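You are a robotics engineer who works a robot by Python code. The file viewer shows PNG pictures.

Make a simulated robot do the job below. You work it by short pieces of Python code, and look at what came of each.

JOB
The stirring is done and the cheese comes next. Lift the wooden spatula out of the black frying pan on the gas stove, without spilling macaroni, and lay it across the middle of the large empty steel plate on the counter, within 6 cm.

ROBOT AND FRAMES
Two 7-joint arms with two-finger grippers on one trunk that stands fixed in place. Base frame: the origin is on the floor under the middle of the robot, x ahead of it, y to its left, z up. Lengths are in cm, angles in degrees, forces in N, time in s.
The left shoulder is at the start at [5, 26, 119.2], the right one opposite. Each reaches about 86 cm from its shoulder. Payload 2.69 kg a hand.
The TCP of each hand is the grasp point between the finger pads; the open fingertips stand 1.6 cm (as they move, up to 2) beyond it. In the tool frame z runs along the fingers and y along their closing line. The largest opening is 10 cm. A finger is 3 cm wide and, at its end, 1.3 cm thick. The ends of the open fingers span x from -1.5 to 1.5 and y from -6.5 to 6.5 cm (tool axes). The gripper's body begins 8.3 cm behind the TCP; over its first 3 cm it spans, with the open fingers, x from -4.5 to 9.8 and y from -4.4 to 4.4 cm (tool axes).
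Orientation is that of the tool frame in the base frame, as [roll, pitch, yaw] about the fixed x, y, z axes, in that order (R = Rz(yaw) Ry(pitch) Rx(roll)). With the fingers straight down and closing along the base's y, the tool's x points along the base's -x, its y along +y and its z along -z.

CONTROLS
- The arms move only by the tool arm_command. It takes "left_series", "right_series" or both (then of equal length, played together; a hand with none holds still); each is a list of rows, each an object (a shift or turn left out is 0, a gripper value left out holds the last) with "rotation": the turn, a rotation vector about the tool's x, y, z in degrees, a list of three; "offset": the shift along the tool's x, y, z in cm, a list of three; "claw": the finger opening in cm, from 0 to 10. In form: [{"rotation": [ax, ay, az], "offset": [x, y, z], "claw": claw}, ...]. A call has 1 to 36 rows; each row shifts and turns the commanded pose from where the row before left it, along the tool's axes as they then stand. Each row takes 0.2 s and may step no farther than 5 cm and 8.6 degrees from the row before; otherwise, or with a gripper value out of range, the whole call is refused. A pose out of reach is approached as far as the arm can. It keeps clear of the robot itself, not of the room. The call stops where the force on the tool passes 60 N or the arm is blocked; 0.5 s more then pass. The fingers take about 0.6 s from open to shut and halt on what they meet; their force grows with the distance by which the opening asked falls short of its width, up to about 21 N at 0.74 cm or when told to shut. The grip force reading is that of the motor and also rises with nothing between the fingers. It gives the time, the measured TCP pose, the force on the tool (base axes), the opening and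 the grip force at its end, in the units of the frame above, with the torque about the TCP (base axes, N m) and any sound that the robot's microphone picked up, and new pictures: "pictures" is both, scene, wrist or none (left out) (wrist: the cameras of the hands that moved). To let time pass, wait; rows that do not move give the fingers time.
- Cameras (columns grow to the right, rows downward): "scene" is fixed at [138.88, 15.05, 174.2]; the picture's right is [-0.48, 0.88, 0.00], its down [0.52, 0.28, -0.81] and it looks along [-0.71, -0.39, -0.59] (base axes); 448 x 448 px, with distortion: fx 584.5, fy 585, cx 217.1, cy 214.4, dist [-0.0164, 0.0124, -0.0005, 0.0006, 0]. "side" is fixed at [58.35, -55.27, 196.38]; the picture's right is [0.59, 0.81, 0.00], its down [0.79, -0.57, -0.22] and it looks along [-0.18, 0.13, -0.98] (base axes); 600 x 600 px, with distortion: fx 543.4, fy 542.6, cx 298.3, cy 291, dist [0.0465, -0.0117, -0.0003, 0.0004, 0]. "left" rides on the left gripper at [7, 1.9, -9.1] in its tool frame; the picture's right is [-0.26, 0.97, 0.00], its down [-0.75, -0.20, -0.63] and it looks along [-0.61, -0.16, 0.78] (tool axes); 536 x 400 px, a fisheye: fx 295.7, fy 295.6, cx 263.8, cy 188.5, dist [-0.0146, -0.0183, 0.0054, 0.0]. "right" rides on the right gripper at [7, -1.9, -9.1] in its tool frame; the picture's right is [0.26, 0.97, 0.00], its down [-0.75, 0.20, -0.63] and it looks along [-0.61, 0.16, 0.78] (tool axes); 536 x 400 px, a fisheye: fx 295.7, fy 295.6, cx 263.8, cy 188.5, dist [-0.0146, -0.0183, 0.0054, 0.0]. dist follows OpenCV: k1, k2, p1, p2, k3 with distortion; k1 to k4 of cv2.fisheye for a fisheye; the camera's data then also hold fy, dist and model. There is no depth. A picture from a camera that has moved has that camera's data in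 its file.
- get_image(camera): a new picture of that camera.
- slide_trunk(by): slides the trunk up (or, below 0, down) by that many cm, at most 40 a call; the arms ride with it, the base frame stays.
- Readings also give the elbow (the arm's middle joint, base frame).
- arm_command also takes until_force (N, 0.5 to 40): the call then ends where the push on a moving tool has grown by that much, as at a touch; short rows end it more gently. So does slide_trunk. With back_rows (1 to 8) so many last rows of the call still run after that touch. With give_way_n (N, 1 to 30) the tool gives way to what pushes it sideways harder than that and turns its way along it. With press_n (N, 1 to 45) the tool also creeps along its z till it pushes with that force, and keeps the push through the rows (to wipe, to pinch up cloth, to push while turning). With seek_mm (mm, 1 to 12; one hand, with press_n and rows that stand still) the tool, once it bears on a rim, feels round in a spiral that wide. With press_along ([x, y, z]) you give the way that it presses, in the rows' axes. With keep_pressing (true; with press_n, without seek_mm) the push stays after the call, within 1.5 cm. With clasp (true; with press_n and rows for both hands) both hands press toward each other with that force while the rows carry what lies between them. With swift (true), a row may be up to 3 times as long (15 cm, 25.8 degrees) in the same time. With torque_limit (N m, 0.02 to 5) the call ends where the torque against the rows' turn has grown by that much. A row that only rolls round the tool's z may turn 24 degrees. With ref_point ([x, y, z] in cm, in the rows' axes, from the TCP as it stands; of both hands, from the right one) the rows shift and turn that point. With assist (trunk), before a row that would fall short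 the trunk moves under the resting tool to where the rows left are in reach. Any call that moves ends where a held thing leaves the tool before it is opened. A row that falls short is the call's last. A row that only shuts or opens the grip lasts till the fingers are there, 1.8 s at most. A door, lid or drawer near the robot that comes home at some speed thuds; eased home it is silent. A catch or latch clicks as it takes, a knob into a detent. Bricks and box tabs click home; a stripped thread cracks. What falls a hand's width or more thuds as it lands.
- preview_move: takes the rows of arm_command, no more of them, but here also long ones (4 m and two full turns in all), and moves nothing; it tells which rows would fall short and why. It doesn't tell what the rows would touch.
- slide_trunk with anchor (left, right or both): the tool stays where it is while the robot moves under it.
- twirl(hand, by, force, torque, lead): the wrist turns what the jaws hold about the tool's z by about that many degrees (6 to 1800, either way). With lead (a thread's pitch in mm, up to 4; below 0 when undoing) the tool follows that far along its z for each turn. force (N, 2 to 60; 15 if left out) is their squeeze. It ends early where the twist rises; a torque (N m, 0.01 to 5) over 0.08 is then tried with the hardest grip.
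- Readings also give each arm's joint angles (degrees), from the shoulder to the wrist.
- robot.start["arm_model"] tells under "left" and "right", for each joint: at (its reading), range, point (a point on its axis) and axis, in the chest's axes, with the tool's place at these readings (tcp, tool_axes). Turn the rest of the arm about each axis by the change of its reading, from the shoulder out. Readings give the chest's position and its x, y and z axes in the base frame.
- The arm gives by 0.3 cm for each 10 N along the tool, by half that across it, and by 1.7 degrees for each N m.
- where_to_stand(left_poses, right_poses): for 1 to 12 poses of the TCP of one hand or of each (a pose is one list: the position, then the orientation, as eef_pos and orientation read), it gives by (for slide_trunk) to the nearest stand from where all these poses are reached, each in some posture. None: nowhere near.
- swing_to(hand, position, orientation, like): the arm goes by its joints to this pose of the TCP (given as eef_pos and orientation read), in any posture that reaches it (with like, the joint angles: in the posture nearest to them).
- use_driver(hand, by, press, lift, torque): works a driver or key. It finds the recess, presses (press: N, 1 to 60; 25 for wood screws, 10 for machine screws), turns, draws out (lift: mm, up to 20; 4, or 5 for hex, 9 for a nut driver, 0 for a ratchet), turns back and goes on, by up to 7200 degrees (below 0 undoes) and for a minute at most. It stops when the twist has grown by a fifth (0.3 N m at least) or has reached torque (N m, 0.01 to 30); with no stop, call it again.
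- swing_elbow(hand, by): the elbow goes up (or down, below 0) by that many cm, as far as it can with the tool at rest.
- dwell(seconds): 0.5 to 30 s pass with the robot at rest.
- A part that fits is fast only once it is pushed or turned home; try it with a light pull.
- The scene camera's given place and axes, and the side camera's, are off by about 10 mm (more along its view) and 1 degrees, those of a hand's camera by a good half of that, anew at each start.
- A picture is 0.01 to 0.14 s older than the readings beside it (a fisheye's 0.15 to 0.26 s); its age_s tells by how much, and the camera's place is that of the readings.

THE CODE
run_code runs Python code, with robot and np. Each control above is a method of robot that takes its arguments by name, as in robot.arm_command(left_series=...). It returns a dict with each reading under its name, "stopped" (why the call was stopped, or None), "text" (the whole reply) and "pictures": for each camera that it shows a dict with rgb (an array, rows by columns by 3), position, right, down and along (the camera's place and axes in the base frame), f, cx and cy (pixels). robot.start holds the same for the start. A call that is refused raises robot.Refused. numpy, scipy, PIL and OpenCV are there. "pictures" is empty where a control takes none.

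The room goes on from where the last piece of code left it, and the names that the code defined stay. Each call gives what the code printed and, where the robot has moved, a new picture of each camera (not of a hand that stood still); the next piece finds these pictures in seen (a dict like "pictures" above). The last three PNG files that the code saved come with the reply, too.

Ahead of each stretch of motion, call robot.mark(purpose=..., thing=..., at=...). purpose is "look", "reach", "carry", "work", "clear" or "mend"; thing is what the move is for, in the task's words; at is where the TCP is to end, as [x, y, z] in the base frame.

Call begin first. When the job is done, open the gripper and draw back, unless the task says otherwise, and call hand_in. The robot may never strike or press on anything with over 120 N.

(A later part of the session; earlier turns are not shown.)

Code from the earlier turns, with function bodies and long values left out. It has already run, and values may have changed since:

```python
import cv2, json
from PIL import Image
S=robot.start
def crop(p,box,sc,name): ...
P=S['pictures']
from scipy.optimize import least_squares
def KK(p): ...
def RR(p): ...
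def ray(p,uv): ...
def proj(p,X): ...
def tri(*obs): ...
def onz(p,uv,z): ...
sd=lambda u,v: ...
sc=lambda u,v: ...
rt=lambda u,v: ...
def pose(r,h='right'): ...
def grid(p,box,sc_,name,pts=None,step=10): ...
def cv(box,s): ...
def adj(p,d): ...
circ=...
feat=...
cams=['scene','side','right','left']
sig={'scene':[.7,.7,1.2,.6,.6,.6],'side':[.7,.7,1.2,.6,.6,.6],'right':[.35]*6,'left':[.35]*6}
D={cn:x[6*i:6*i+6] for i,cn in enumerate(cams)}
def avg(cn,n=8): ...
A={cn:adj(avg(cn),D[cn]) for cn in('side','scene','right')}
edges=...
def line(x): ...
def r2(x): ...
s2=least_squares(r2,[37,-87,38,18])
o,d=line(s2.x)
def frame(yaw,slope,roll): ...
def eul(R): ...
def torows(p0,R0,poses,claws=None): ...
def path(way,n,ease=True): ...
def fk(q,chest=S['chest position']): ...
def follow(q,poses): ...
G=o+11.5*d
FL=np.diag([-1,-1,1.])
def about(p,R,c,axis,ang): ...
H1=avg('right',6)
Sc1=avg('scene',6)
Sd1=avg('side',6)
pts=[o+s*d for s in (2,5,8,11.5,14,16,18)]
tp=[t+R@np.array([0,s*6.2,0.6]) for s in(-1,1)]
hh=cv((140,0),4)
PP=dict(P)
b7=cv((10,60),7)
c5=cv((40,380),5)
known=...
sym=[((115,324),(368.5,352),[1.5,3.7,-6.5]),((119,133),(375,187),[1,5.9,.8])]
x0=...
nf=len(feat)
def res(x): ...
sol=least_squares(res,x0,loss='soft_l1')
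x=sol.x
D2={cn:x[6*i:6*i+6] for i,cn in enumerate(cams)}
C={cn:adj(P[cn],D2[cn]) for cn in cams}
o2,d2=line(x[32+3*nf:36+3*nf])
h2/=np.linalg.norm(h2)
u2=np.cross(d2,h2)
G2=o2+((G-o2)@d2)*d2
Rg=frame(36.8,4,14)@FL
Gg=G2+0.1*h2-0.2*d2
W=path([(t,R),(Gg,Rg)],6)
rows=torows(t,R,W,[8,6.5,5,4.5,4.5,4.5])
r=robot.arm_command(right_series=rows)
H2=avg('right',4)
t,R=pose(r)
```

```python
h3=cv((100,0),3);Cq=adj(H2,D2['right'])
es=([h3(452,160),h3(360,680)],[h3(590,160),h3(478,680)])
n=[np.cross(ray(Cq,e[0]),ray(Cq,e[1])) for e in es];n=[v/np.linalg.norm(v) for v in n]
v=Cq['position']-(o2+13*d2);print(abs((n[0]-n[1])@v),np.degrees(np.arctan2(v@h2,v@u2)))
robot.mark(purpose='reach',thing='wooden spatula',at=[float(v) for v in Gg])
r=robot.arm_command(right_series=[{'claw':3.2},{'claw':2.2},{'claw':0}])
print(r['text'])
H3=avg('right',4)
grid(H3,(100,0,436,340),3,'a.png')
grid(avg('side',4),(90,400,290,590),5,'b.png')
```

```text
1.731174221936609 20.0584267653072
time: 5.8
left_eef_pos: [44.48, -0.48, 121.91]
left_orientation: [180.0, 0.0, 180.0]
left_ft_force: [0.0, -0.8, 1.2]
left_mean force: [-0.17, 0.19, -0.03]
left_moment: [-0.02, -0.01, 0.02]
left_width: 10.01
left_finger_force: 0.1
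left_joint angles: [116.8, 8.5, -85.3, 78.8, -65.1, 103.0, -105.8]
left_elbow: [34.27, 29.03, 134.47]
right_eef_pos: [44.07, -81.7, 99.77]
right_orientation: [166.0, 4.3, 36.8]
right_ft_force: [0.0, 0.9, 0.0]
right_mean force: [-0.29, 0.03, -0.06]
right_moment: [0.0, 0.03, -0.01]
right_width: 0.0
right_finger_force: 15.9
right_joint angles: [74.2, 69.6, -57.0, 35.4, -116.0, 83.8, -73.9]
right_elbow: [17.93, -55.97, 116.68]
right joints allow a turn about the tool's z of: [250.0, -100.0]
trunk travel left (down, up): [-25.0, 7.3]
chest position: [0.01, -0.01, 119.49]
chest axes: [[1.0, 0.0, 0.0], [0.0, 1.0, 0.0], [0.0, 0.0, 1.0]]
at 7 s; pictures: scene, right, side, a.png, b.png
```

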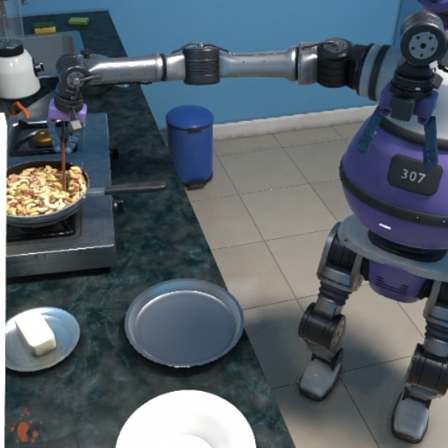

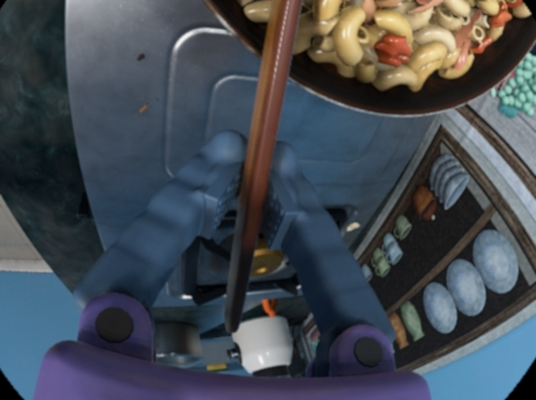

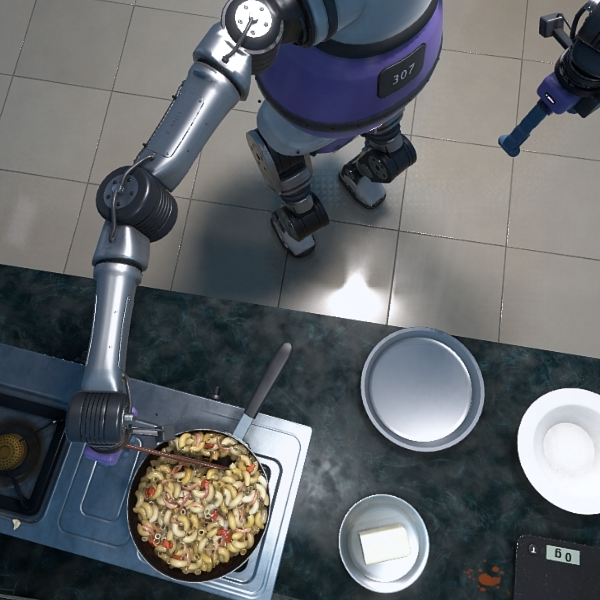

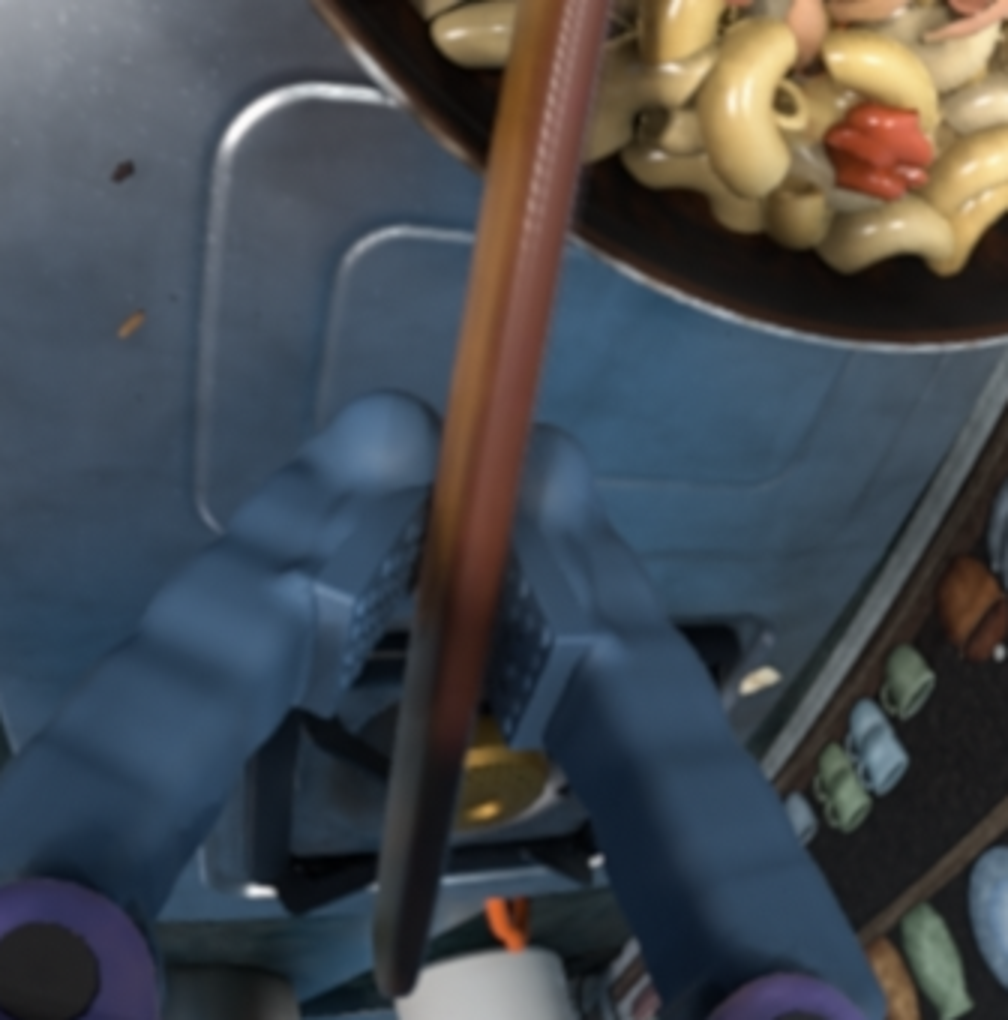

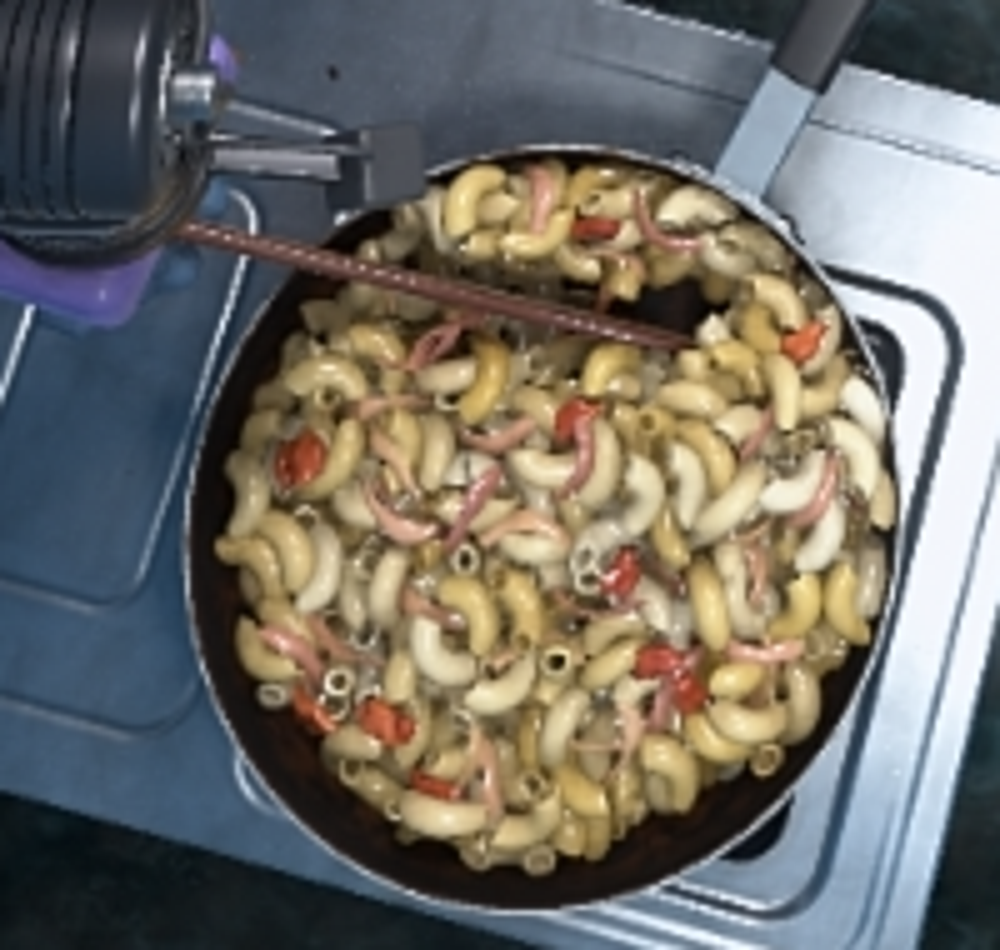

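```python
H3=avg('right',8);Sc3=avg('scene',10);Sd3=avg('side',6)
t,R=pose(r)
Cq=adj(H3,D2['right'])
pts=[t+R@np.array([1.5,0,z]) for z in(-2,-1,0,1,2)]
grid(H3,(180,110,330,280),7,'a.png',pts)
grid(adj(Sc3,D2['scene']),(35,110,100,205),11,'b.png',pts)
grid(P['right'],(70,100,420,380),3,'c.png')
print(proj(H3,pts),proj(Cq,pts))
```

```text
[[272.69 189.63]
 [272.07 170.65]
 [271.53 154.56]
 [271.05 140.83]
 [270.63 129.03]] [[256.91 194.24]
 [257.49 176.77]
 [258.   161.68]
 [258.46 148.58]
 [258.86 137.14]]
at 12 s; pictures: a.png, b.png, c.png
```

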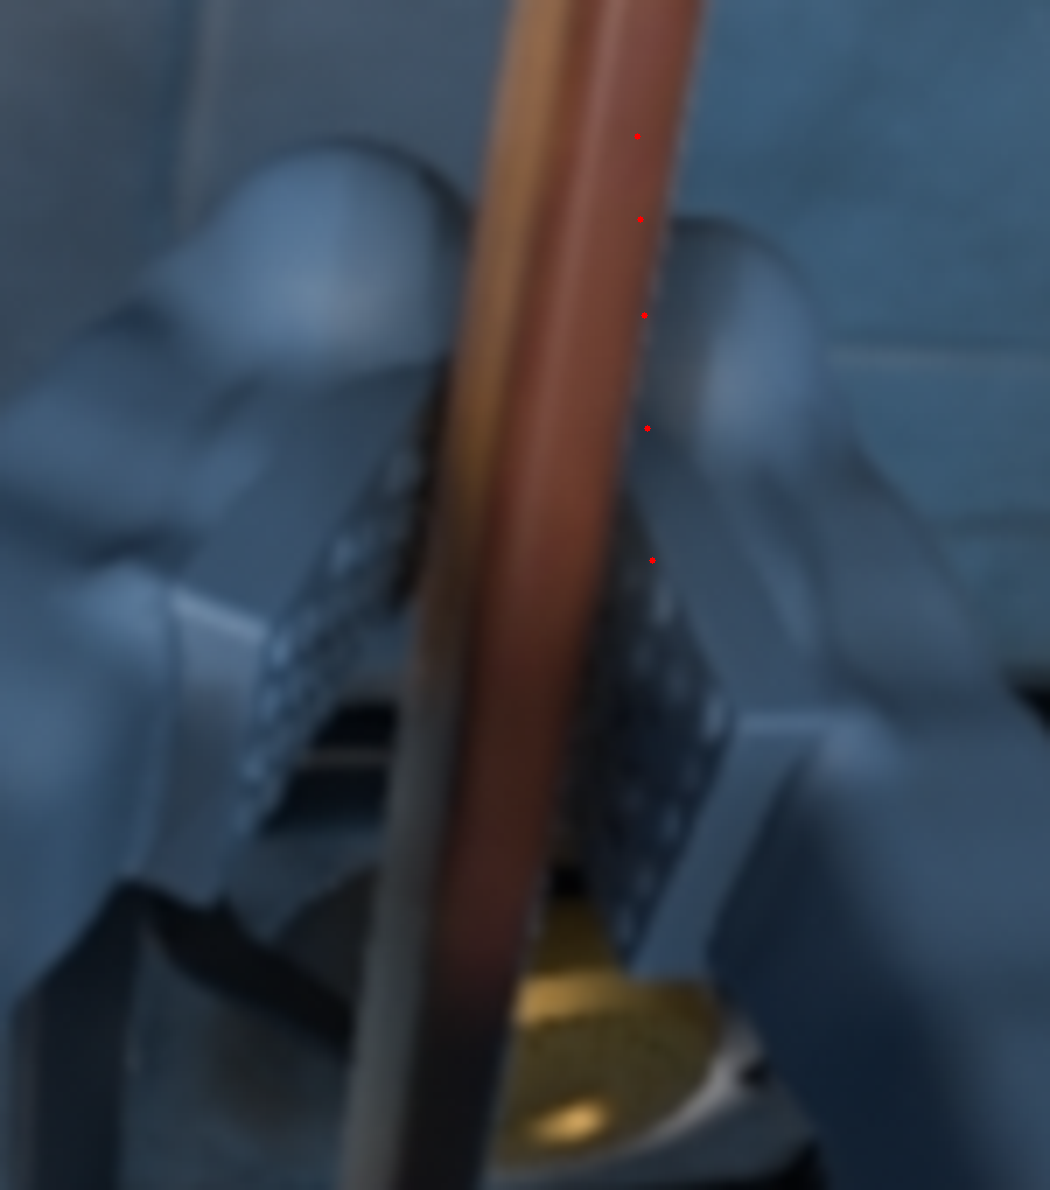

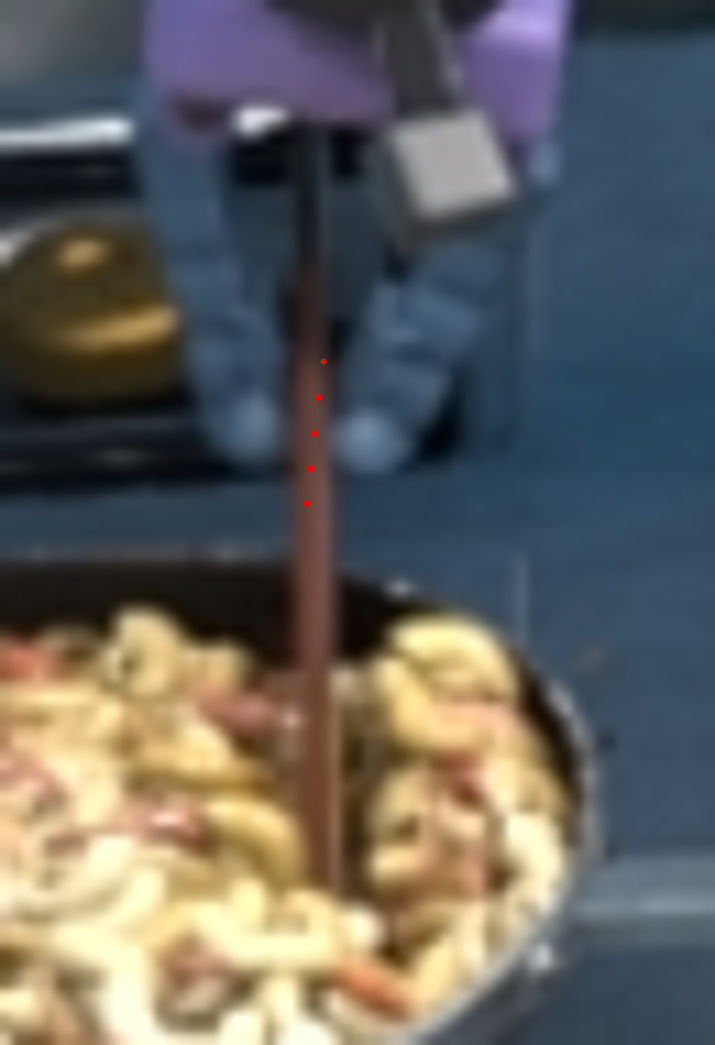

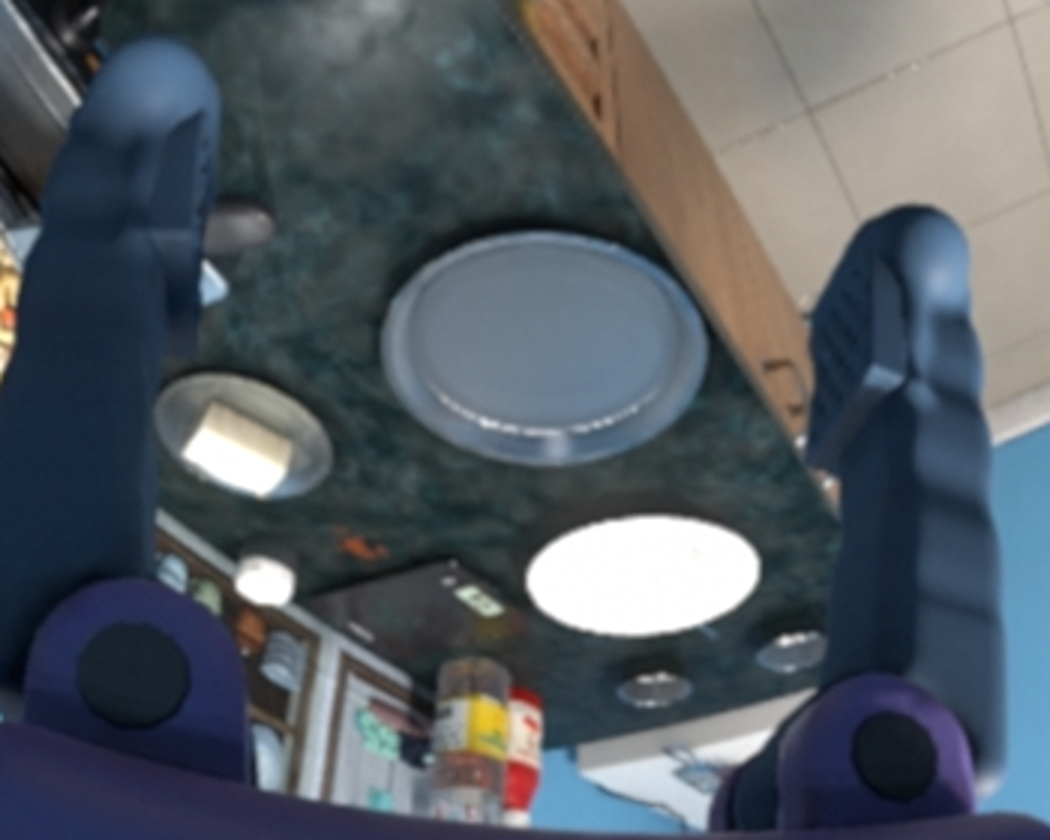

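```python
t,R=pose(r)
robot.mark(purpose='mend',thing='wooden spatula',at=[float(v) for v in t-1.2*R[:,2]])
r=robot.arm_command(right_series=[{'claw':1.0},{'offset':[0,0,-.6]},{'offset':[0,0,-.6]},{},{'claw':0}])
print(r['text'])
H4=avg('right',4)
grid(H4,(100,0,436,340),3,'a.png')
grid(avg('side',4),(90,400,290,590),5,'b.png')
```

```text
time: 13.4
left_eef_pos: [44.48, -0.48, 121.91]
left_orientation: [180.0, 0.0, 180.0]
left_ft_force: [-0.8, -0.3, 0.2]
left_mean force: [-0.09, 0.03, -0.13]
left_moment: [-0.01, -0.02, -0.01]
left_width: 10.01
left_finger_force: 0.1
left_joint angles: [116.8, 8.5, -85.3, 78.8, -65.1, 103.0, -105.8]
left_elbow: [34.27, 29.03, 134.47]
right_eef_pos: [43.93, -81.4, 100.98]
right_orientation: [166.2, 4.4, 36.9]
right_ft_force: [-1.0, 0.6, 0.1]
right_mean force: [-0.27, 0.59, -0.02]
right_moment: [0.03, 0.03, 0.17]
right_width: 0.71
right_finger_force: 20.7
right_joint angles: [75.2, 70.4, -56.9, 37.3, -116.4, 85.5, -73.4]
right_elbow: [17.54, -56.59, 117.2]
right joints allow a turn about the tool's z of: [250.0, -100.0]
trunk travel left (down, up): [-25.0, 7.3]
chest position: [-0.0, -0.01, 119.49]
chest axes: [[1.0, 0.0, 0.0001], [0.0, 1.0, 0.0], [-0.0001, 0.0, 1.0]]
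at 14 s; pictures: scene, right, side, a.png, b.png
```

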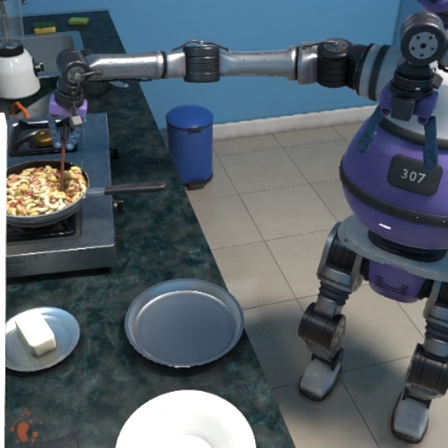

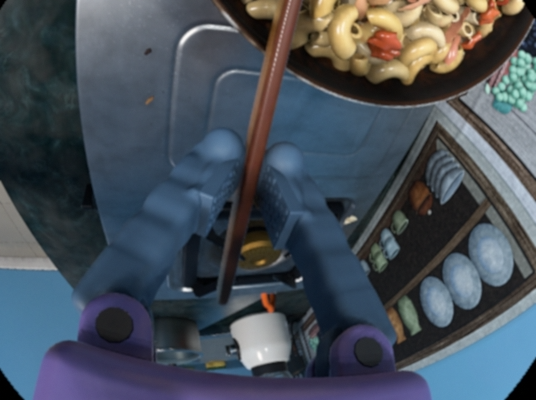

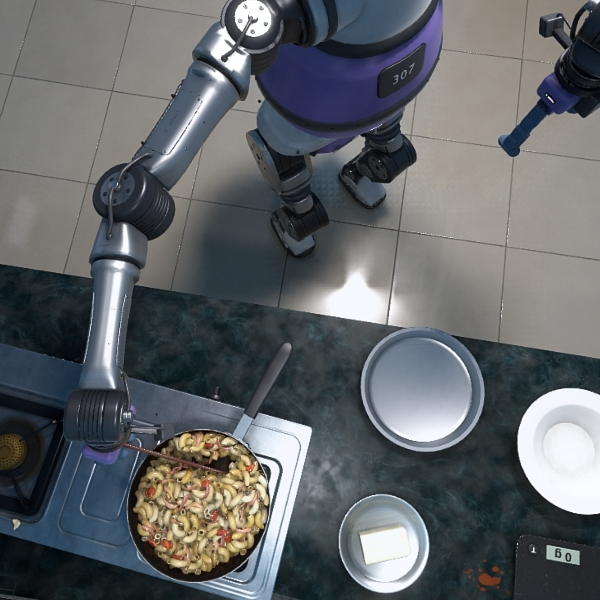

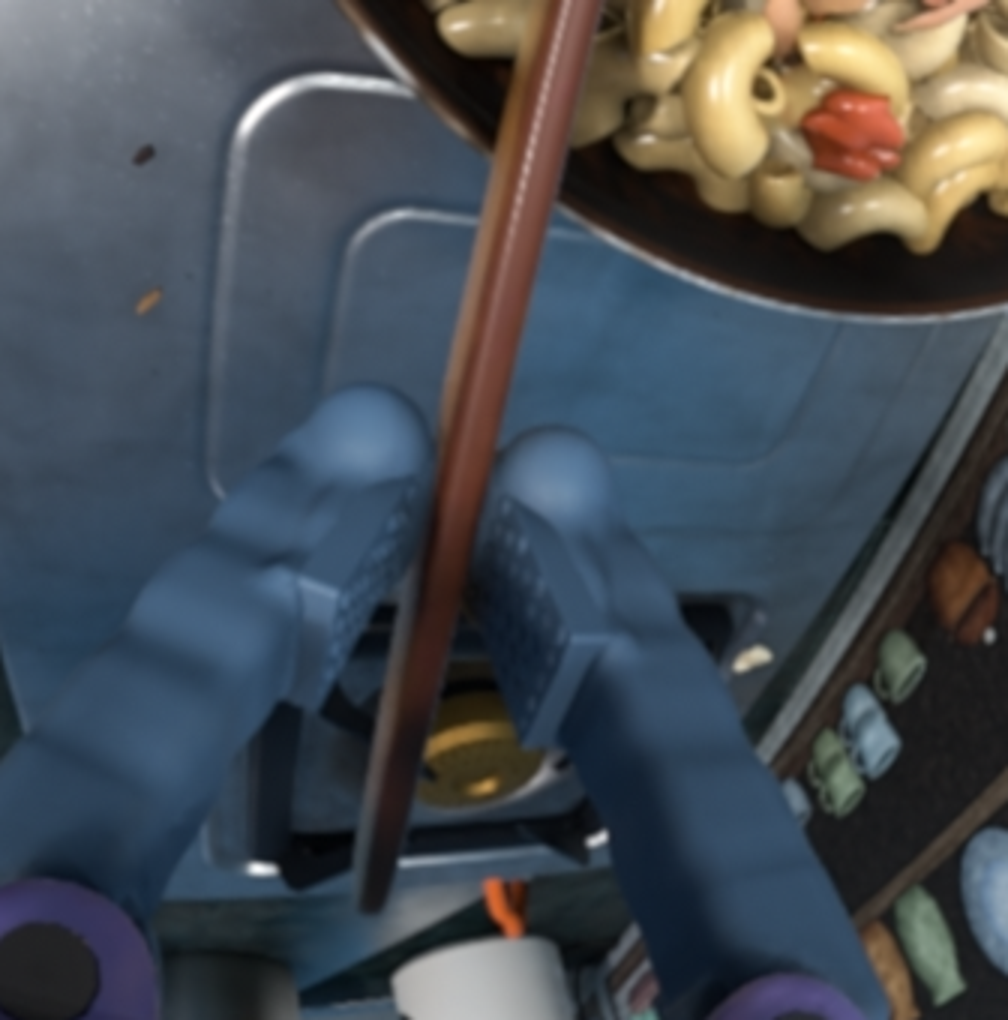

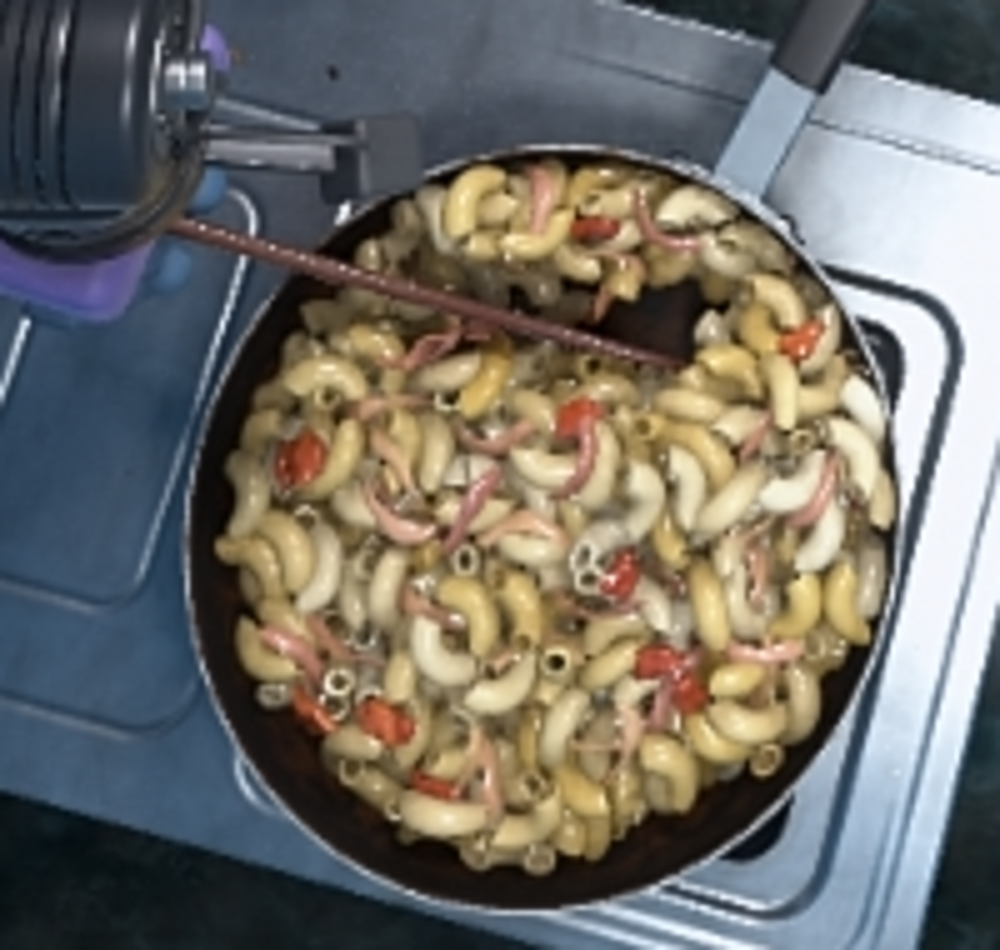

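```python
t,R=pose(r)
top=t-6*R[:,2]+np.array([0,0,4.5])+0.3*h2
W=path([(t,R),(t-5*R[:,2]+0.2*h2,R),(top,R)],14)
rows=torows(t,R,W)
print(robot.preview_move(right_series=rows)['text'])
robot.mark(purpose='carry',thing='wooden spatula',at=[float(v) for v in top])
r=robot.arm_command(right_series=rows)
print(r['text'])
H5=avg('right',4);Sd5=avg('side',4);Sc5=avg('scene',6)
grid(Sd5,(30,380,290,600),4,'a.png')
grid(Sc5,(0,50,140,240),6,'b.png')
```

```text
every row is in reach
time: 20.7
left_eef_pos: [44.49, -0.5, 121.9]
left_orientation: [180.0, 0.0, 180.0]
left_ft_force: [0.5, -0.1, 0.0]
left_moment: [-0.02, 0.0, 0.0]
left_width: 10.01
left_finger_force: 0.0
left_joint angles: [116.8, 8.5, -85.3, 78.8, -65.1, 103.0, -105.8]
left_elbow: [34.27, 29.03, 134.47]
right_eef_pos: [43.32, -79.94, 108.28]
right_orientation: [166.1, 4.3, 36.7]
right_ft_force: [-0.6, 0.0, -0.4]
right_moment: [-0.01, 0.0, -0.02]
right_width: 0.0
right_finger_force: 19.7
right_joint angles: [83.8, 72.3, -56.0, 43.6, -121.2, 95.8, -71.7]
right_elbow: [16.54, -57.1, 119.07]
right joints allow a turn about the tool's z of: [250.0, -100.0]
trunk travel left (down, up): [-25.2, 7.0]
chest position: [0.01, -0.02, 119.49]
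chest axes: [[1.0, 0.0, 0.0], [0.0, 1.0, 0.0001], [0.0, -0.0001, 1.0]]
stopped in row 11 (right hand): the held thing left the tool; the commanded pose is now the measured one
at 22 s; pictures: scene, right, side, a.png, b.png
```

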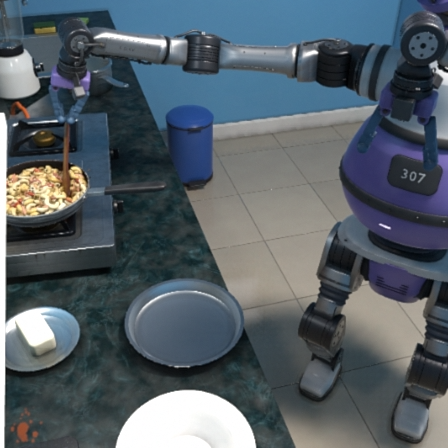

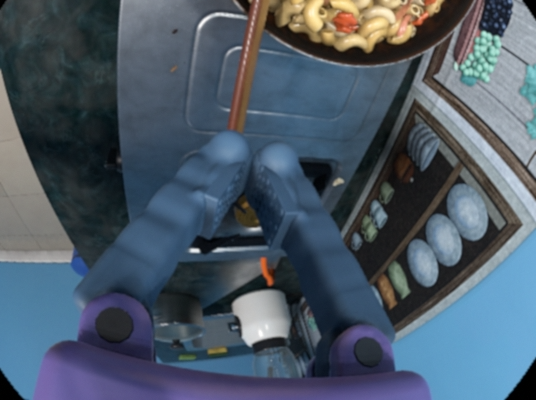

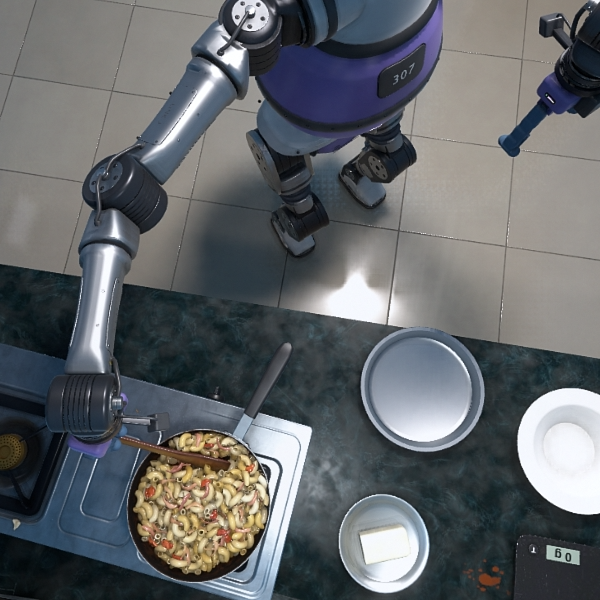

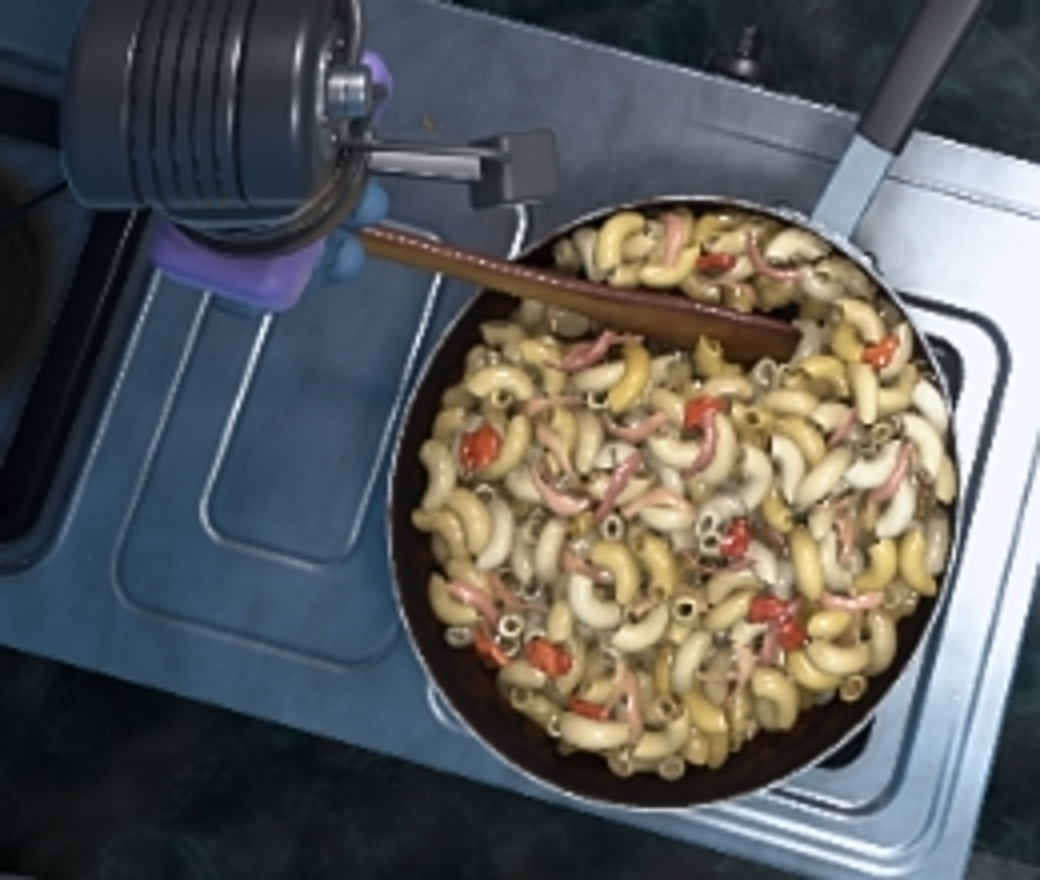

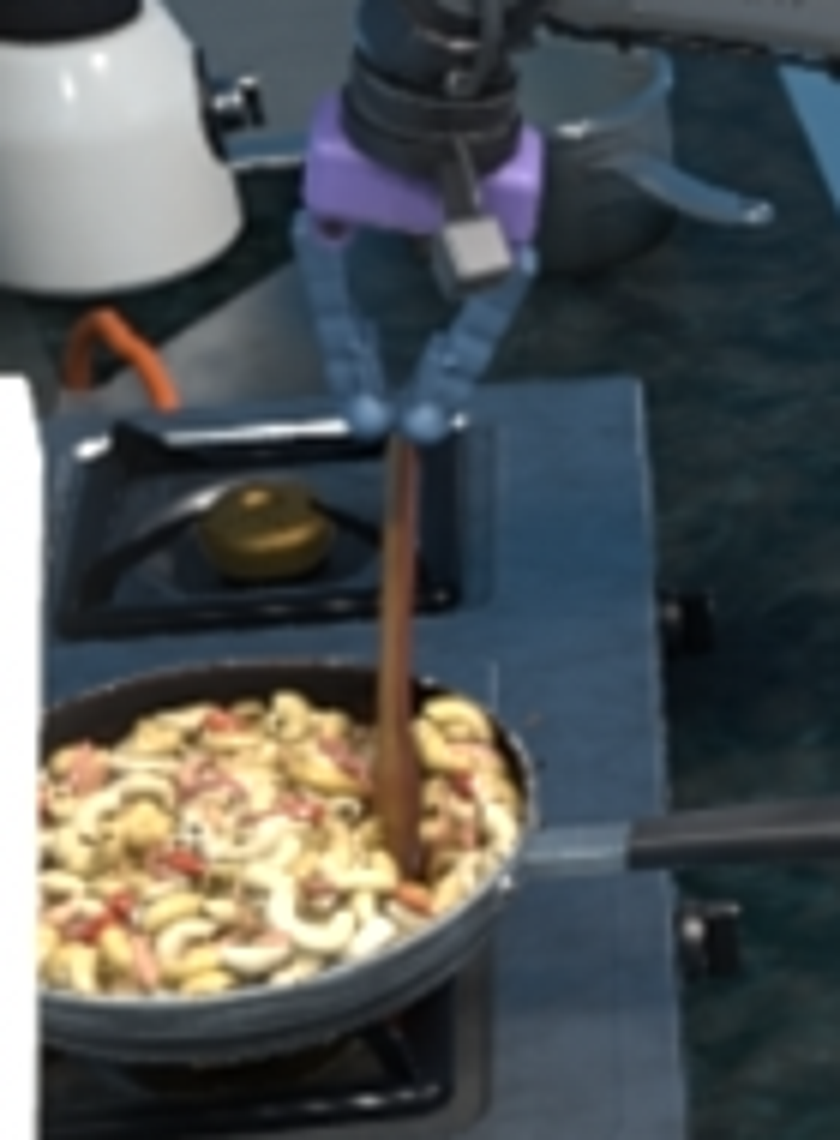

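```python
H5=avg('right',8)
def cr(p,box,s): 
    im=Image.fromarray(p['rgb']).crop(box);return np.array(im.resize((im.width*s,im.height*s),Image.BICUBIC))
def gam(a,g=.65): return (255*(a/255.)**g).astype(np.uint8)
box=(185,115,320,260)
Image.fromarray(gam(np.hstack([cr(p,box,4) for p in(H3,H4,H5)]))).save('a.png')
Image.fromarray(gam(cr(H5,(140,0,400,260),4),.8)).save('b.png')
Image.fromarray(gam(cr(H2,(140,100,360,270),5))).save('c.png')
```

```text
at 22 s; pictures: a.png, b.png, c.png
```

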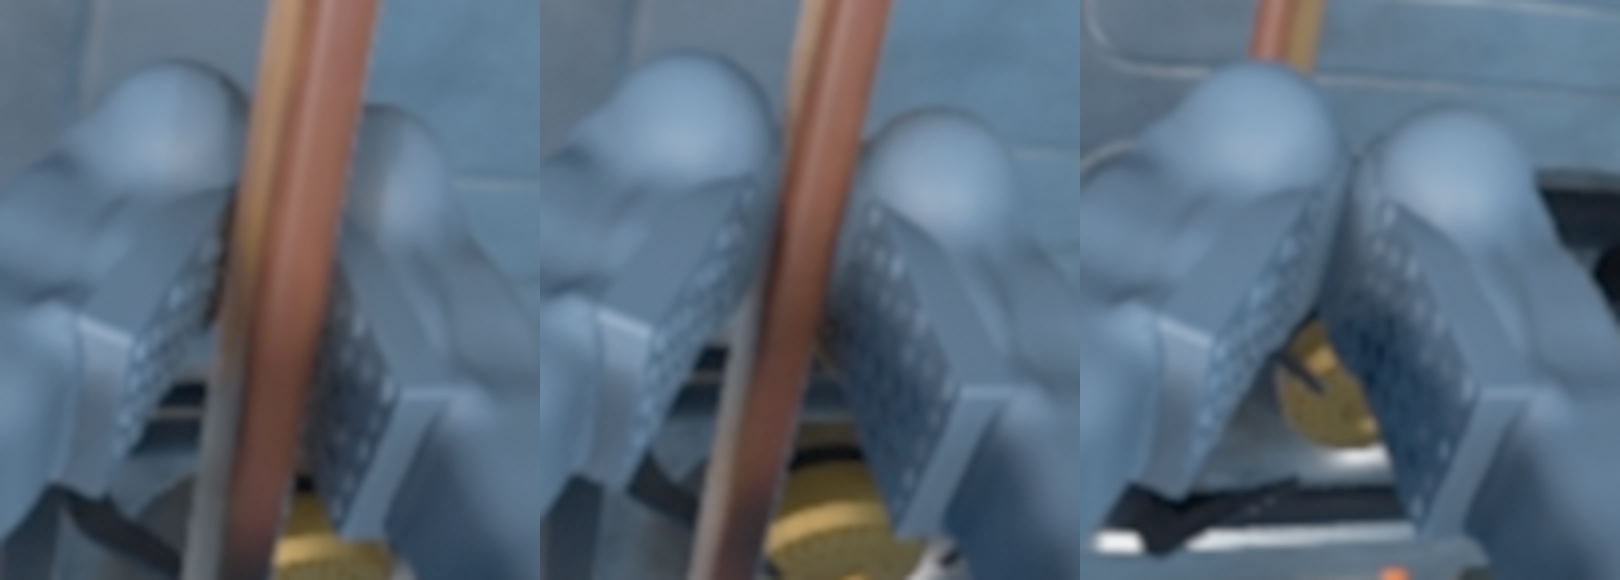

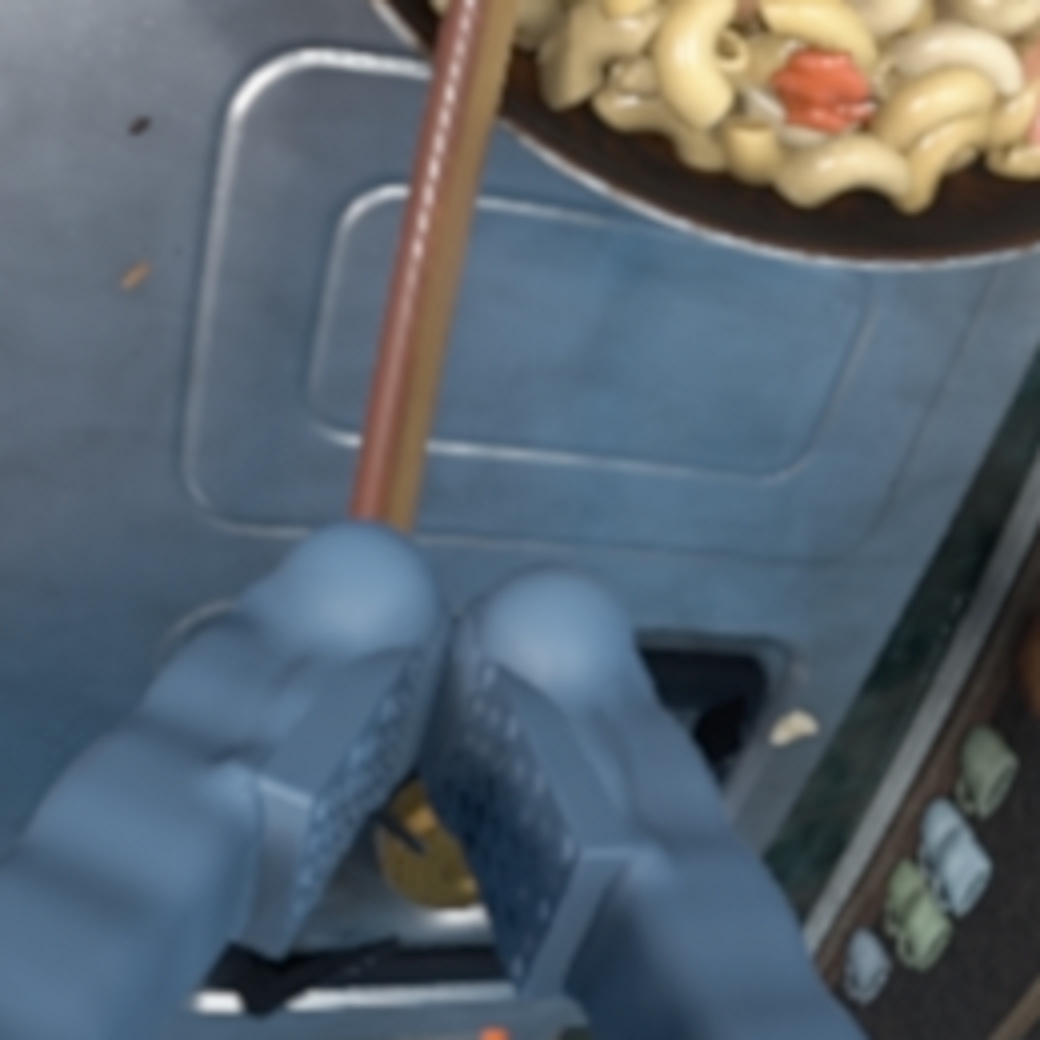

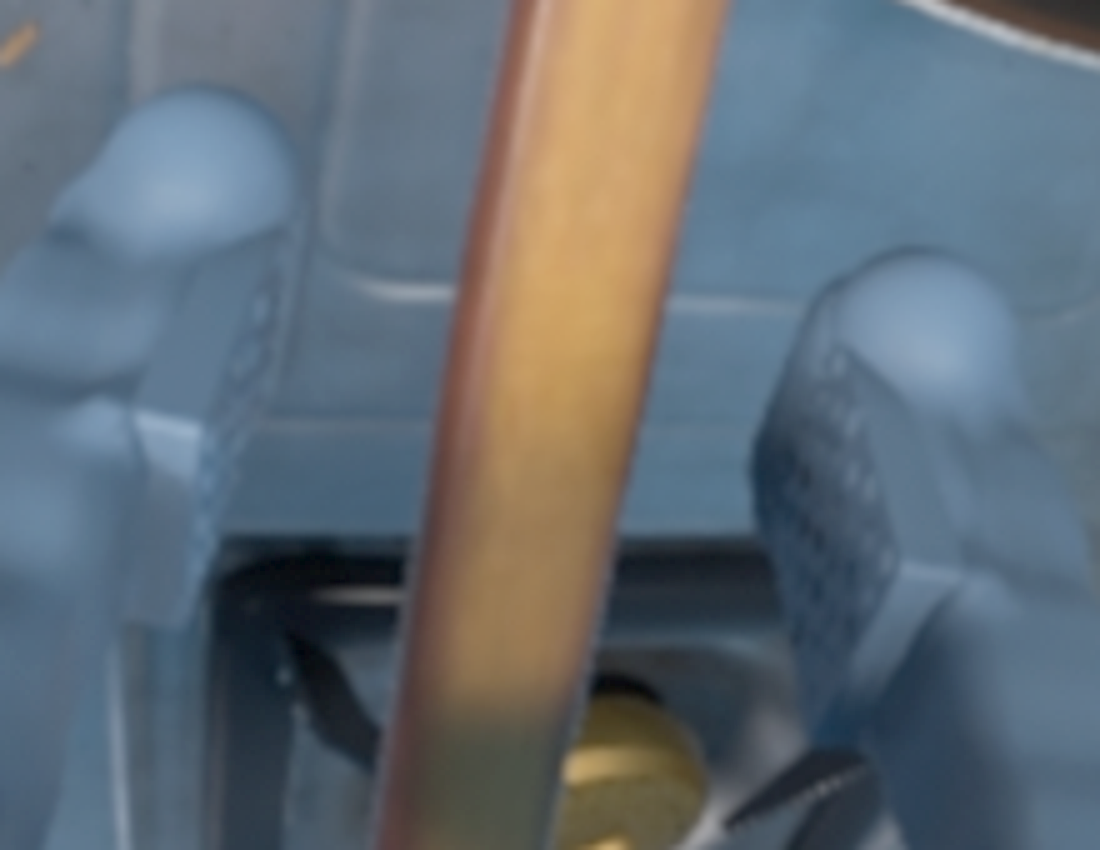

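```python
from scipy.ndimage import map_coordinates, gaussian_filter
def toolpose(p):
    # tool pose from the camera's nominal data
    Rc=np.array([[0.26,0.97,0],[-0.75,0.20,-0.63],[-0.61,0.16,0.78]])
    t0,R0_=pose(S);Rc=RR(P['right'])@R0_;pc=R0_.T@(P['right']['position']-t0)
    R_=RR(p).T@Rc;return p['position']-R_@pc,R_
HS={'h0':A['right'].copy(),'h1':H1,'h2':H2,'h3':H3,'h4':H4,'h5':H5}
HS['h0']=dict(P['right'],rgb=A['right']['rgb'])
for k,p in HS.items():print(k,toolpose(p)[0],eul(toolpose(p)[1]))
def cen(p,uv,kind,w=6):
    u,v=int(round(uv[0])),int(round(uv[1]));a=p['rgb'][v-w:v+w+1,u-w:u+w+1].astype(float)
    f={'dark':-a.sum(2),'or':a[...,0]-a[...,2],'red':a[...,0]-1.3*a[...,1]}[kind]
    f=np.clip(f-(np.median(f)+f.max())/2,0,None) if kind!='red' else (f>30)*1.
    yy,xx=np.mgrid[-w:w+1,-w:w+1];return (u+(f*xx).sum()/f.sum(),v+(f*yy).sum()/f.sum())
g={'speck':('dark',{'h1':hh(148,155),'h2':h3(122,174),'h3':h3(122,171),'h4':h3(145,154),'h5':hh(139,125)}),
'sp2':('or',{'h1':hh(136,302),'h2':h3(129,327),'h3':h3(131,324),'h4':h3(148,301),'h5':hh(135,276)}),
'garlic':('or',{'h1':hh(765,770),'h3':h3(760,681),'h4':h3(752,658),'h5':hh(795,728)})}
for k,(kind,o_) in g.items():
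    feat[k]=[e for e in feat[k] if e[0] not in HS]+[(cn,cen(HS[cn],uv,kind)) for cn,uv in o_.items()];print(k,np.array([e[1] for e in feat[k]]).ravel())
feat['tom2']=feat['tom2'][:1]+[(cn,cen(HS[cn],uv,'red',24)) for cn,uv in {'h1':hh(814,148),'h2':h3(878,158),'h3':h3(878,152),'h4':h3(854,135),'h5':hh(823,92)}.items()]
print(feat['tom2'])
# rim highlight points
def rimpts(p,angs):
    out=[];pa=adj(p,D2['right']);G_=gaussian_filter(p['rgb'].astype(float).min(2),.6)
    for a_ in np.radians(angs):
        e=np.array([np.cos(a_),np.sin(a_),0]);c_=np.array([59.43,-77,97.72])
        uv=proj(pa,[c_+e*q for q in np.linspace(11.55,12.55,61)])
        if uv[:,1].min()<2:continue
        val=map_coordinates(G_,[uv[:,1],uv[:,0]],order=3);gr=np.gradient(val);i=np.argmax(gr)
        j=i+np.argmax(val[i:i+14]);out.append(tuple(uv[j]))
    return out
for k in('h1','h2','h4','h5'):circ['pan'][k]=rimpts(HS[k],[178,183,210,216,222,228,235,242,250,258,266])
im=cr(H2,(180,0,536,140),3)
for u,v in circ['pan']['h2']:cv2.circle(im,(int((u-180+.5)*3),int((v+.5)*3)),2,(255,0,0),-1)
Image.fromarray(im).save('a.png')
Image.fromarray(gam(np.hstack([cr(HS['h0'],(90,105,160,235),6),cr(HS['h0'],(330,150,400,280),6)]))).save('b.png')
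Image.fromarray(gam(cr(H5,(190,120,310,260),8))).save('c.png')
```

```text
h0 [ 28.63 -39.76 122.08] [-179.9    0.1  179.9]
h1 [ 43.7  -79.7  108.82] [166.23   3.84  37.13]
h2 [ 44.13 -81.68  99.94] [166.4    4.36  36.58]
h3 [ 44.11 -81.71  99.9 ] [166.41   4.37  36.59]
h4 [ 44.01 -81.38 101.19] [166.39   4.42  36.76]
h5 [ 43.28 -79.89 108.38] [166.38   4.43  36.55]
speck [156.12 413.88  40.8   92.8  176.64  38.42 140.68  57.74 140.89  56.75 147.92  51.26 174.52  31.09]
sp2 [137.12 411.12 173.82  74.93 142.73 108.66 143.29 107.67 148.97 100.01 173.34  68.38]
garlic [ 15.5  523.   329.63 191.93 352.04 226.28 349.57 219.2  337.69 181.39]
Traceback (most recent call last):
  File "code19", line 21, in <module>
    feat['tom2']=feat['tom2'][:1]+[(cn,cen(HS[cn],uv,'red',24)) for cn,uv in {'h1':hh(814,148),'h2':h3(878,158),'h3':h3(878,152),'h4':h3(854,135),'h5':hh(823,92)}.items()]
                                       ~~~^^^^^^^^^^^^^^^^^^^^
  File "code19", line 15, in cen
    yy,xx=np.mgrid[-w:w+1,-w:w+1];return (u+(f*xx).sum()/f.sum(),v+(f*yy).sum()/f.sum())
                                             ~^~~
ValueError: operands could not be broadcast together with shapes (0,49) (49,49)
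at 22 s; pictures: none, as the robot has not moved
```

```python
feat['tom2']=feat['tom2'][:1]+[(cn,cen(HS[cn],uv,'red',w)) for cn,(uv,w) in {'h1':(hh(814,148),16),'h2':(h3(878,158),22),'h3':(h3(878,152),22),'h4':(h3(854,135),21),'h5':(hh(823,92),16)}.items()]
print(feat['tom2'])
def rimpts(p,angs):
    out=[];pa=adj(p,D2['right']);G_=gaussian_filter(p['rgb'].astype(float).min(2),.6)
    for a_ in np.radians(angs):
        e=np.array([np.cos(a_),np.sin(a_),0]);c_=np.array([59.43,-77,97.72])
        uv=proj(pa,[c_+e*q for q in np.linspace(11.55,12.55,61)])
        if uv[:,1].min()<2:continue
        val=map_coordinates(G_,[uv[:,1],uv[:,0]],order=3);gr=np.gradient(val);i=np.argmax(gr)
        j=i+np.argmax(val[i:i+8]);out.append(tuple(uv[j]))
    return out
for k in('h1','h2','h4','h5'):circ['pan'][k]=rimpts(HS[k],[176,181,204,210,216,222,228,235,242,250,258,266])
im=cr(H2,(180,0,536,140),3)
for u,v in circ['pan']['h2']:cv2.circle(im,(int((u-180+.5)*3),int((v+.5)*3)),2,(255,0,0),-1)
Image.fromarray(im).save('a.png')
Image.fromarray(gam(np.hstack([cr(HS['h0'],(90,105,160,235),6),cr(HS['h0'],(330,150,400,280),6)]))).save('b.png')
Image.fromarray(gam(cr(H5,(190,120,310,260),8))).save('c.png')
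```

```text
[('side', (149.625, 491.375)), ('h1', (np.float64(342.948087431694), np.float64(36.40983606557377))), ('h2', (np.float64(391.8423707440101), np.float64(51.96595208070618))), ('h3', (np.float64(392.83353884093714), np.float64(49.3403205918619))), ('h4', (np.float64(384.0968622100955), np.float64(44.058663028649384))), ('h5', (np.float64(345.072192513369), np.float64(22.13368983957219)))]
at 22 s; pictures: a.png, b.png, c.png
```

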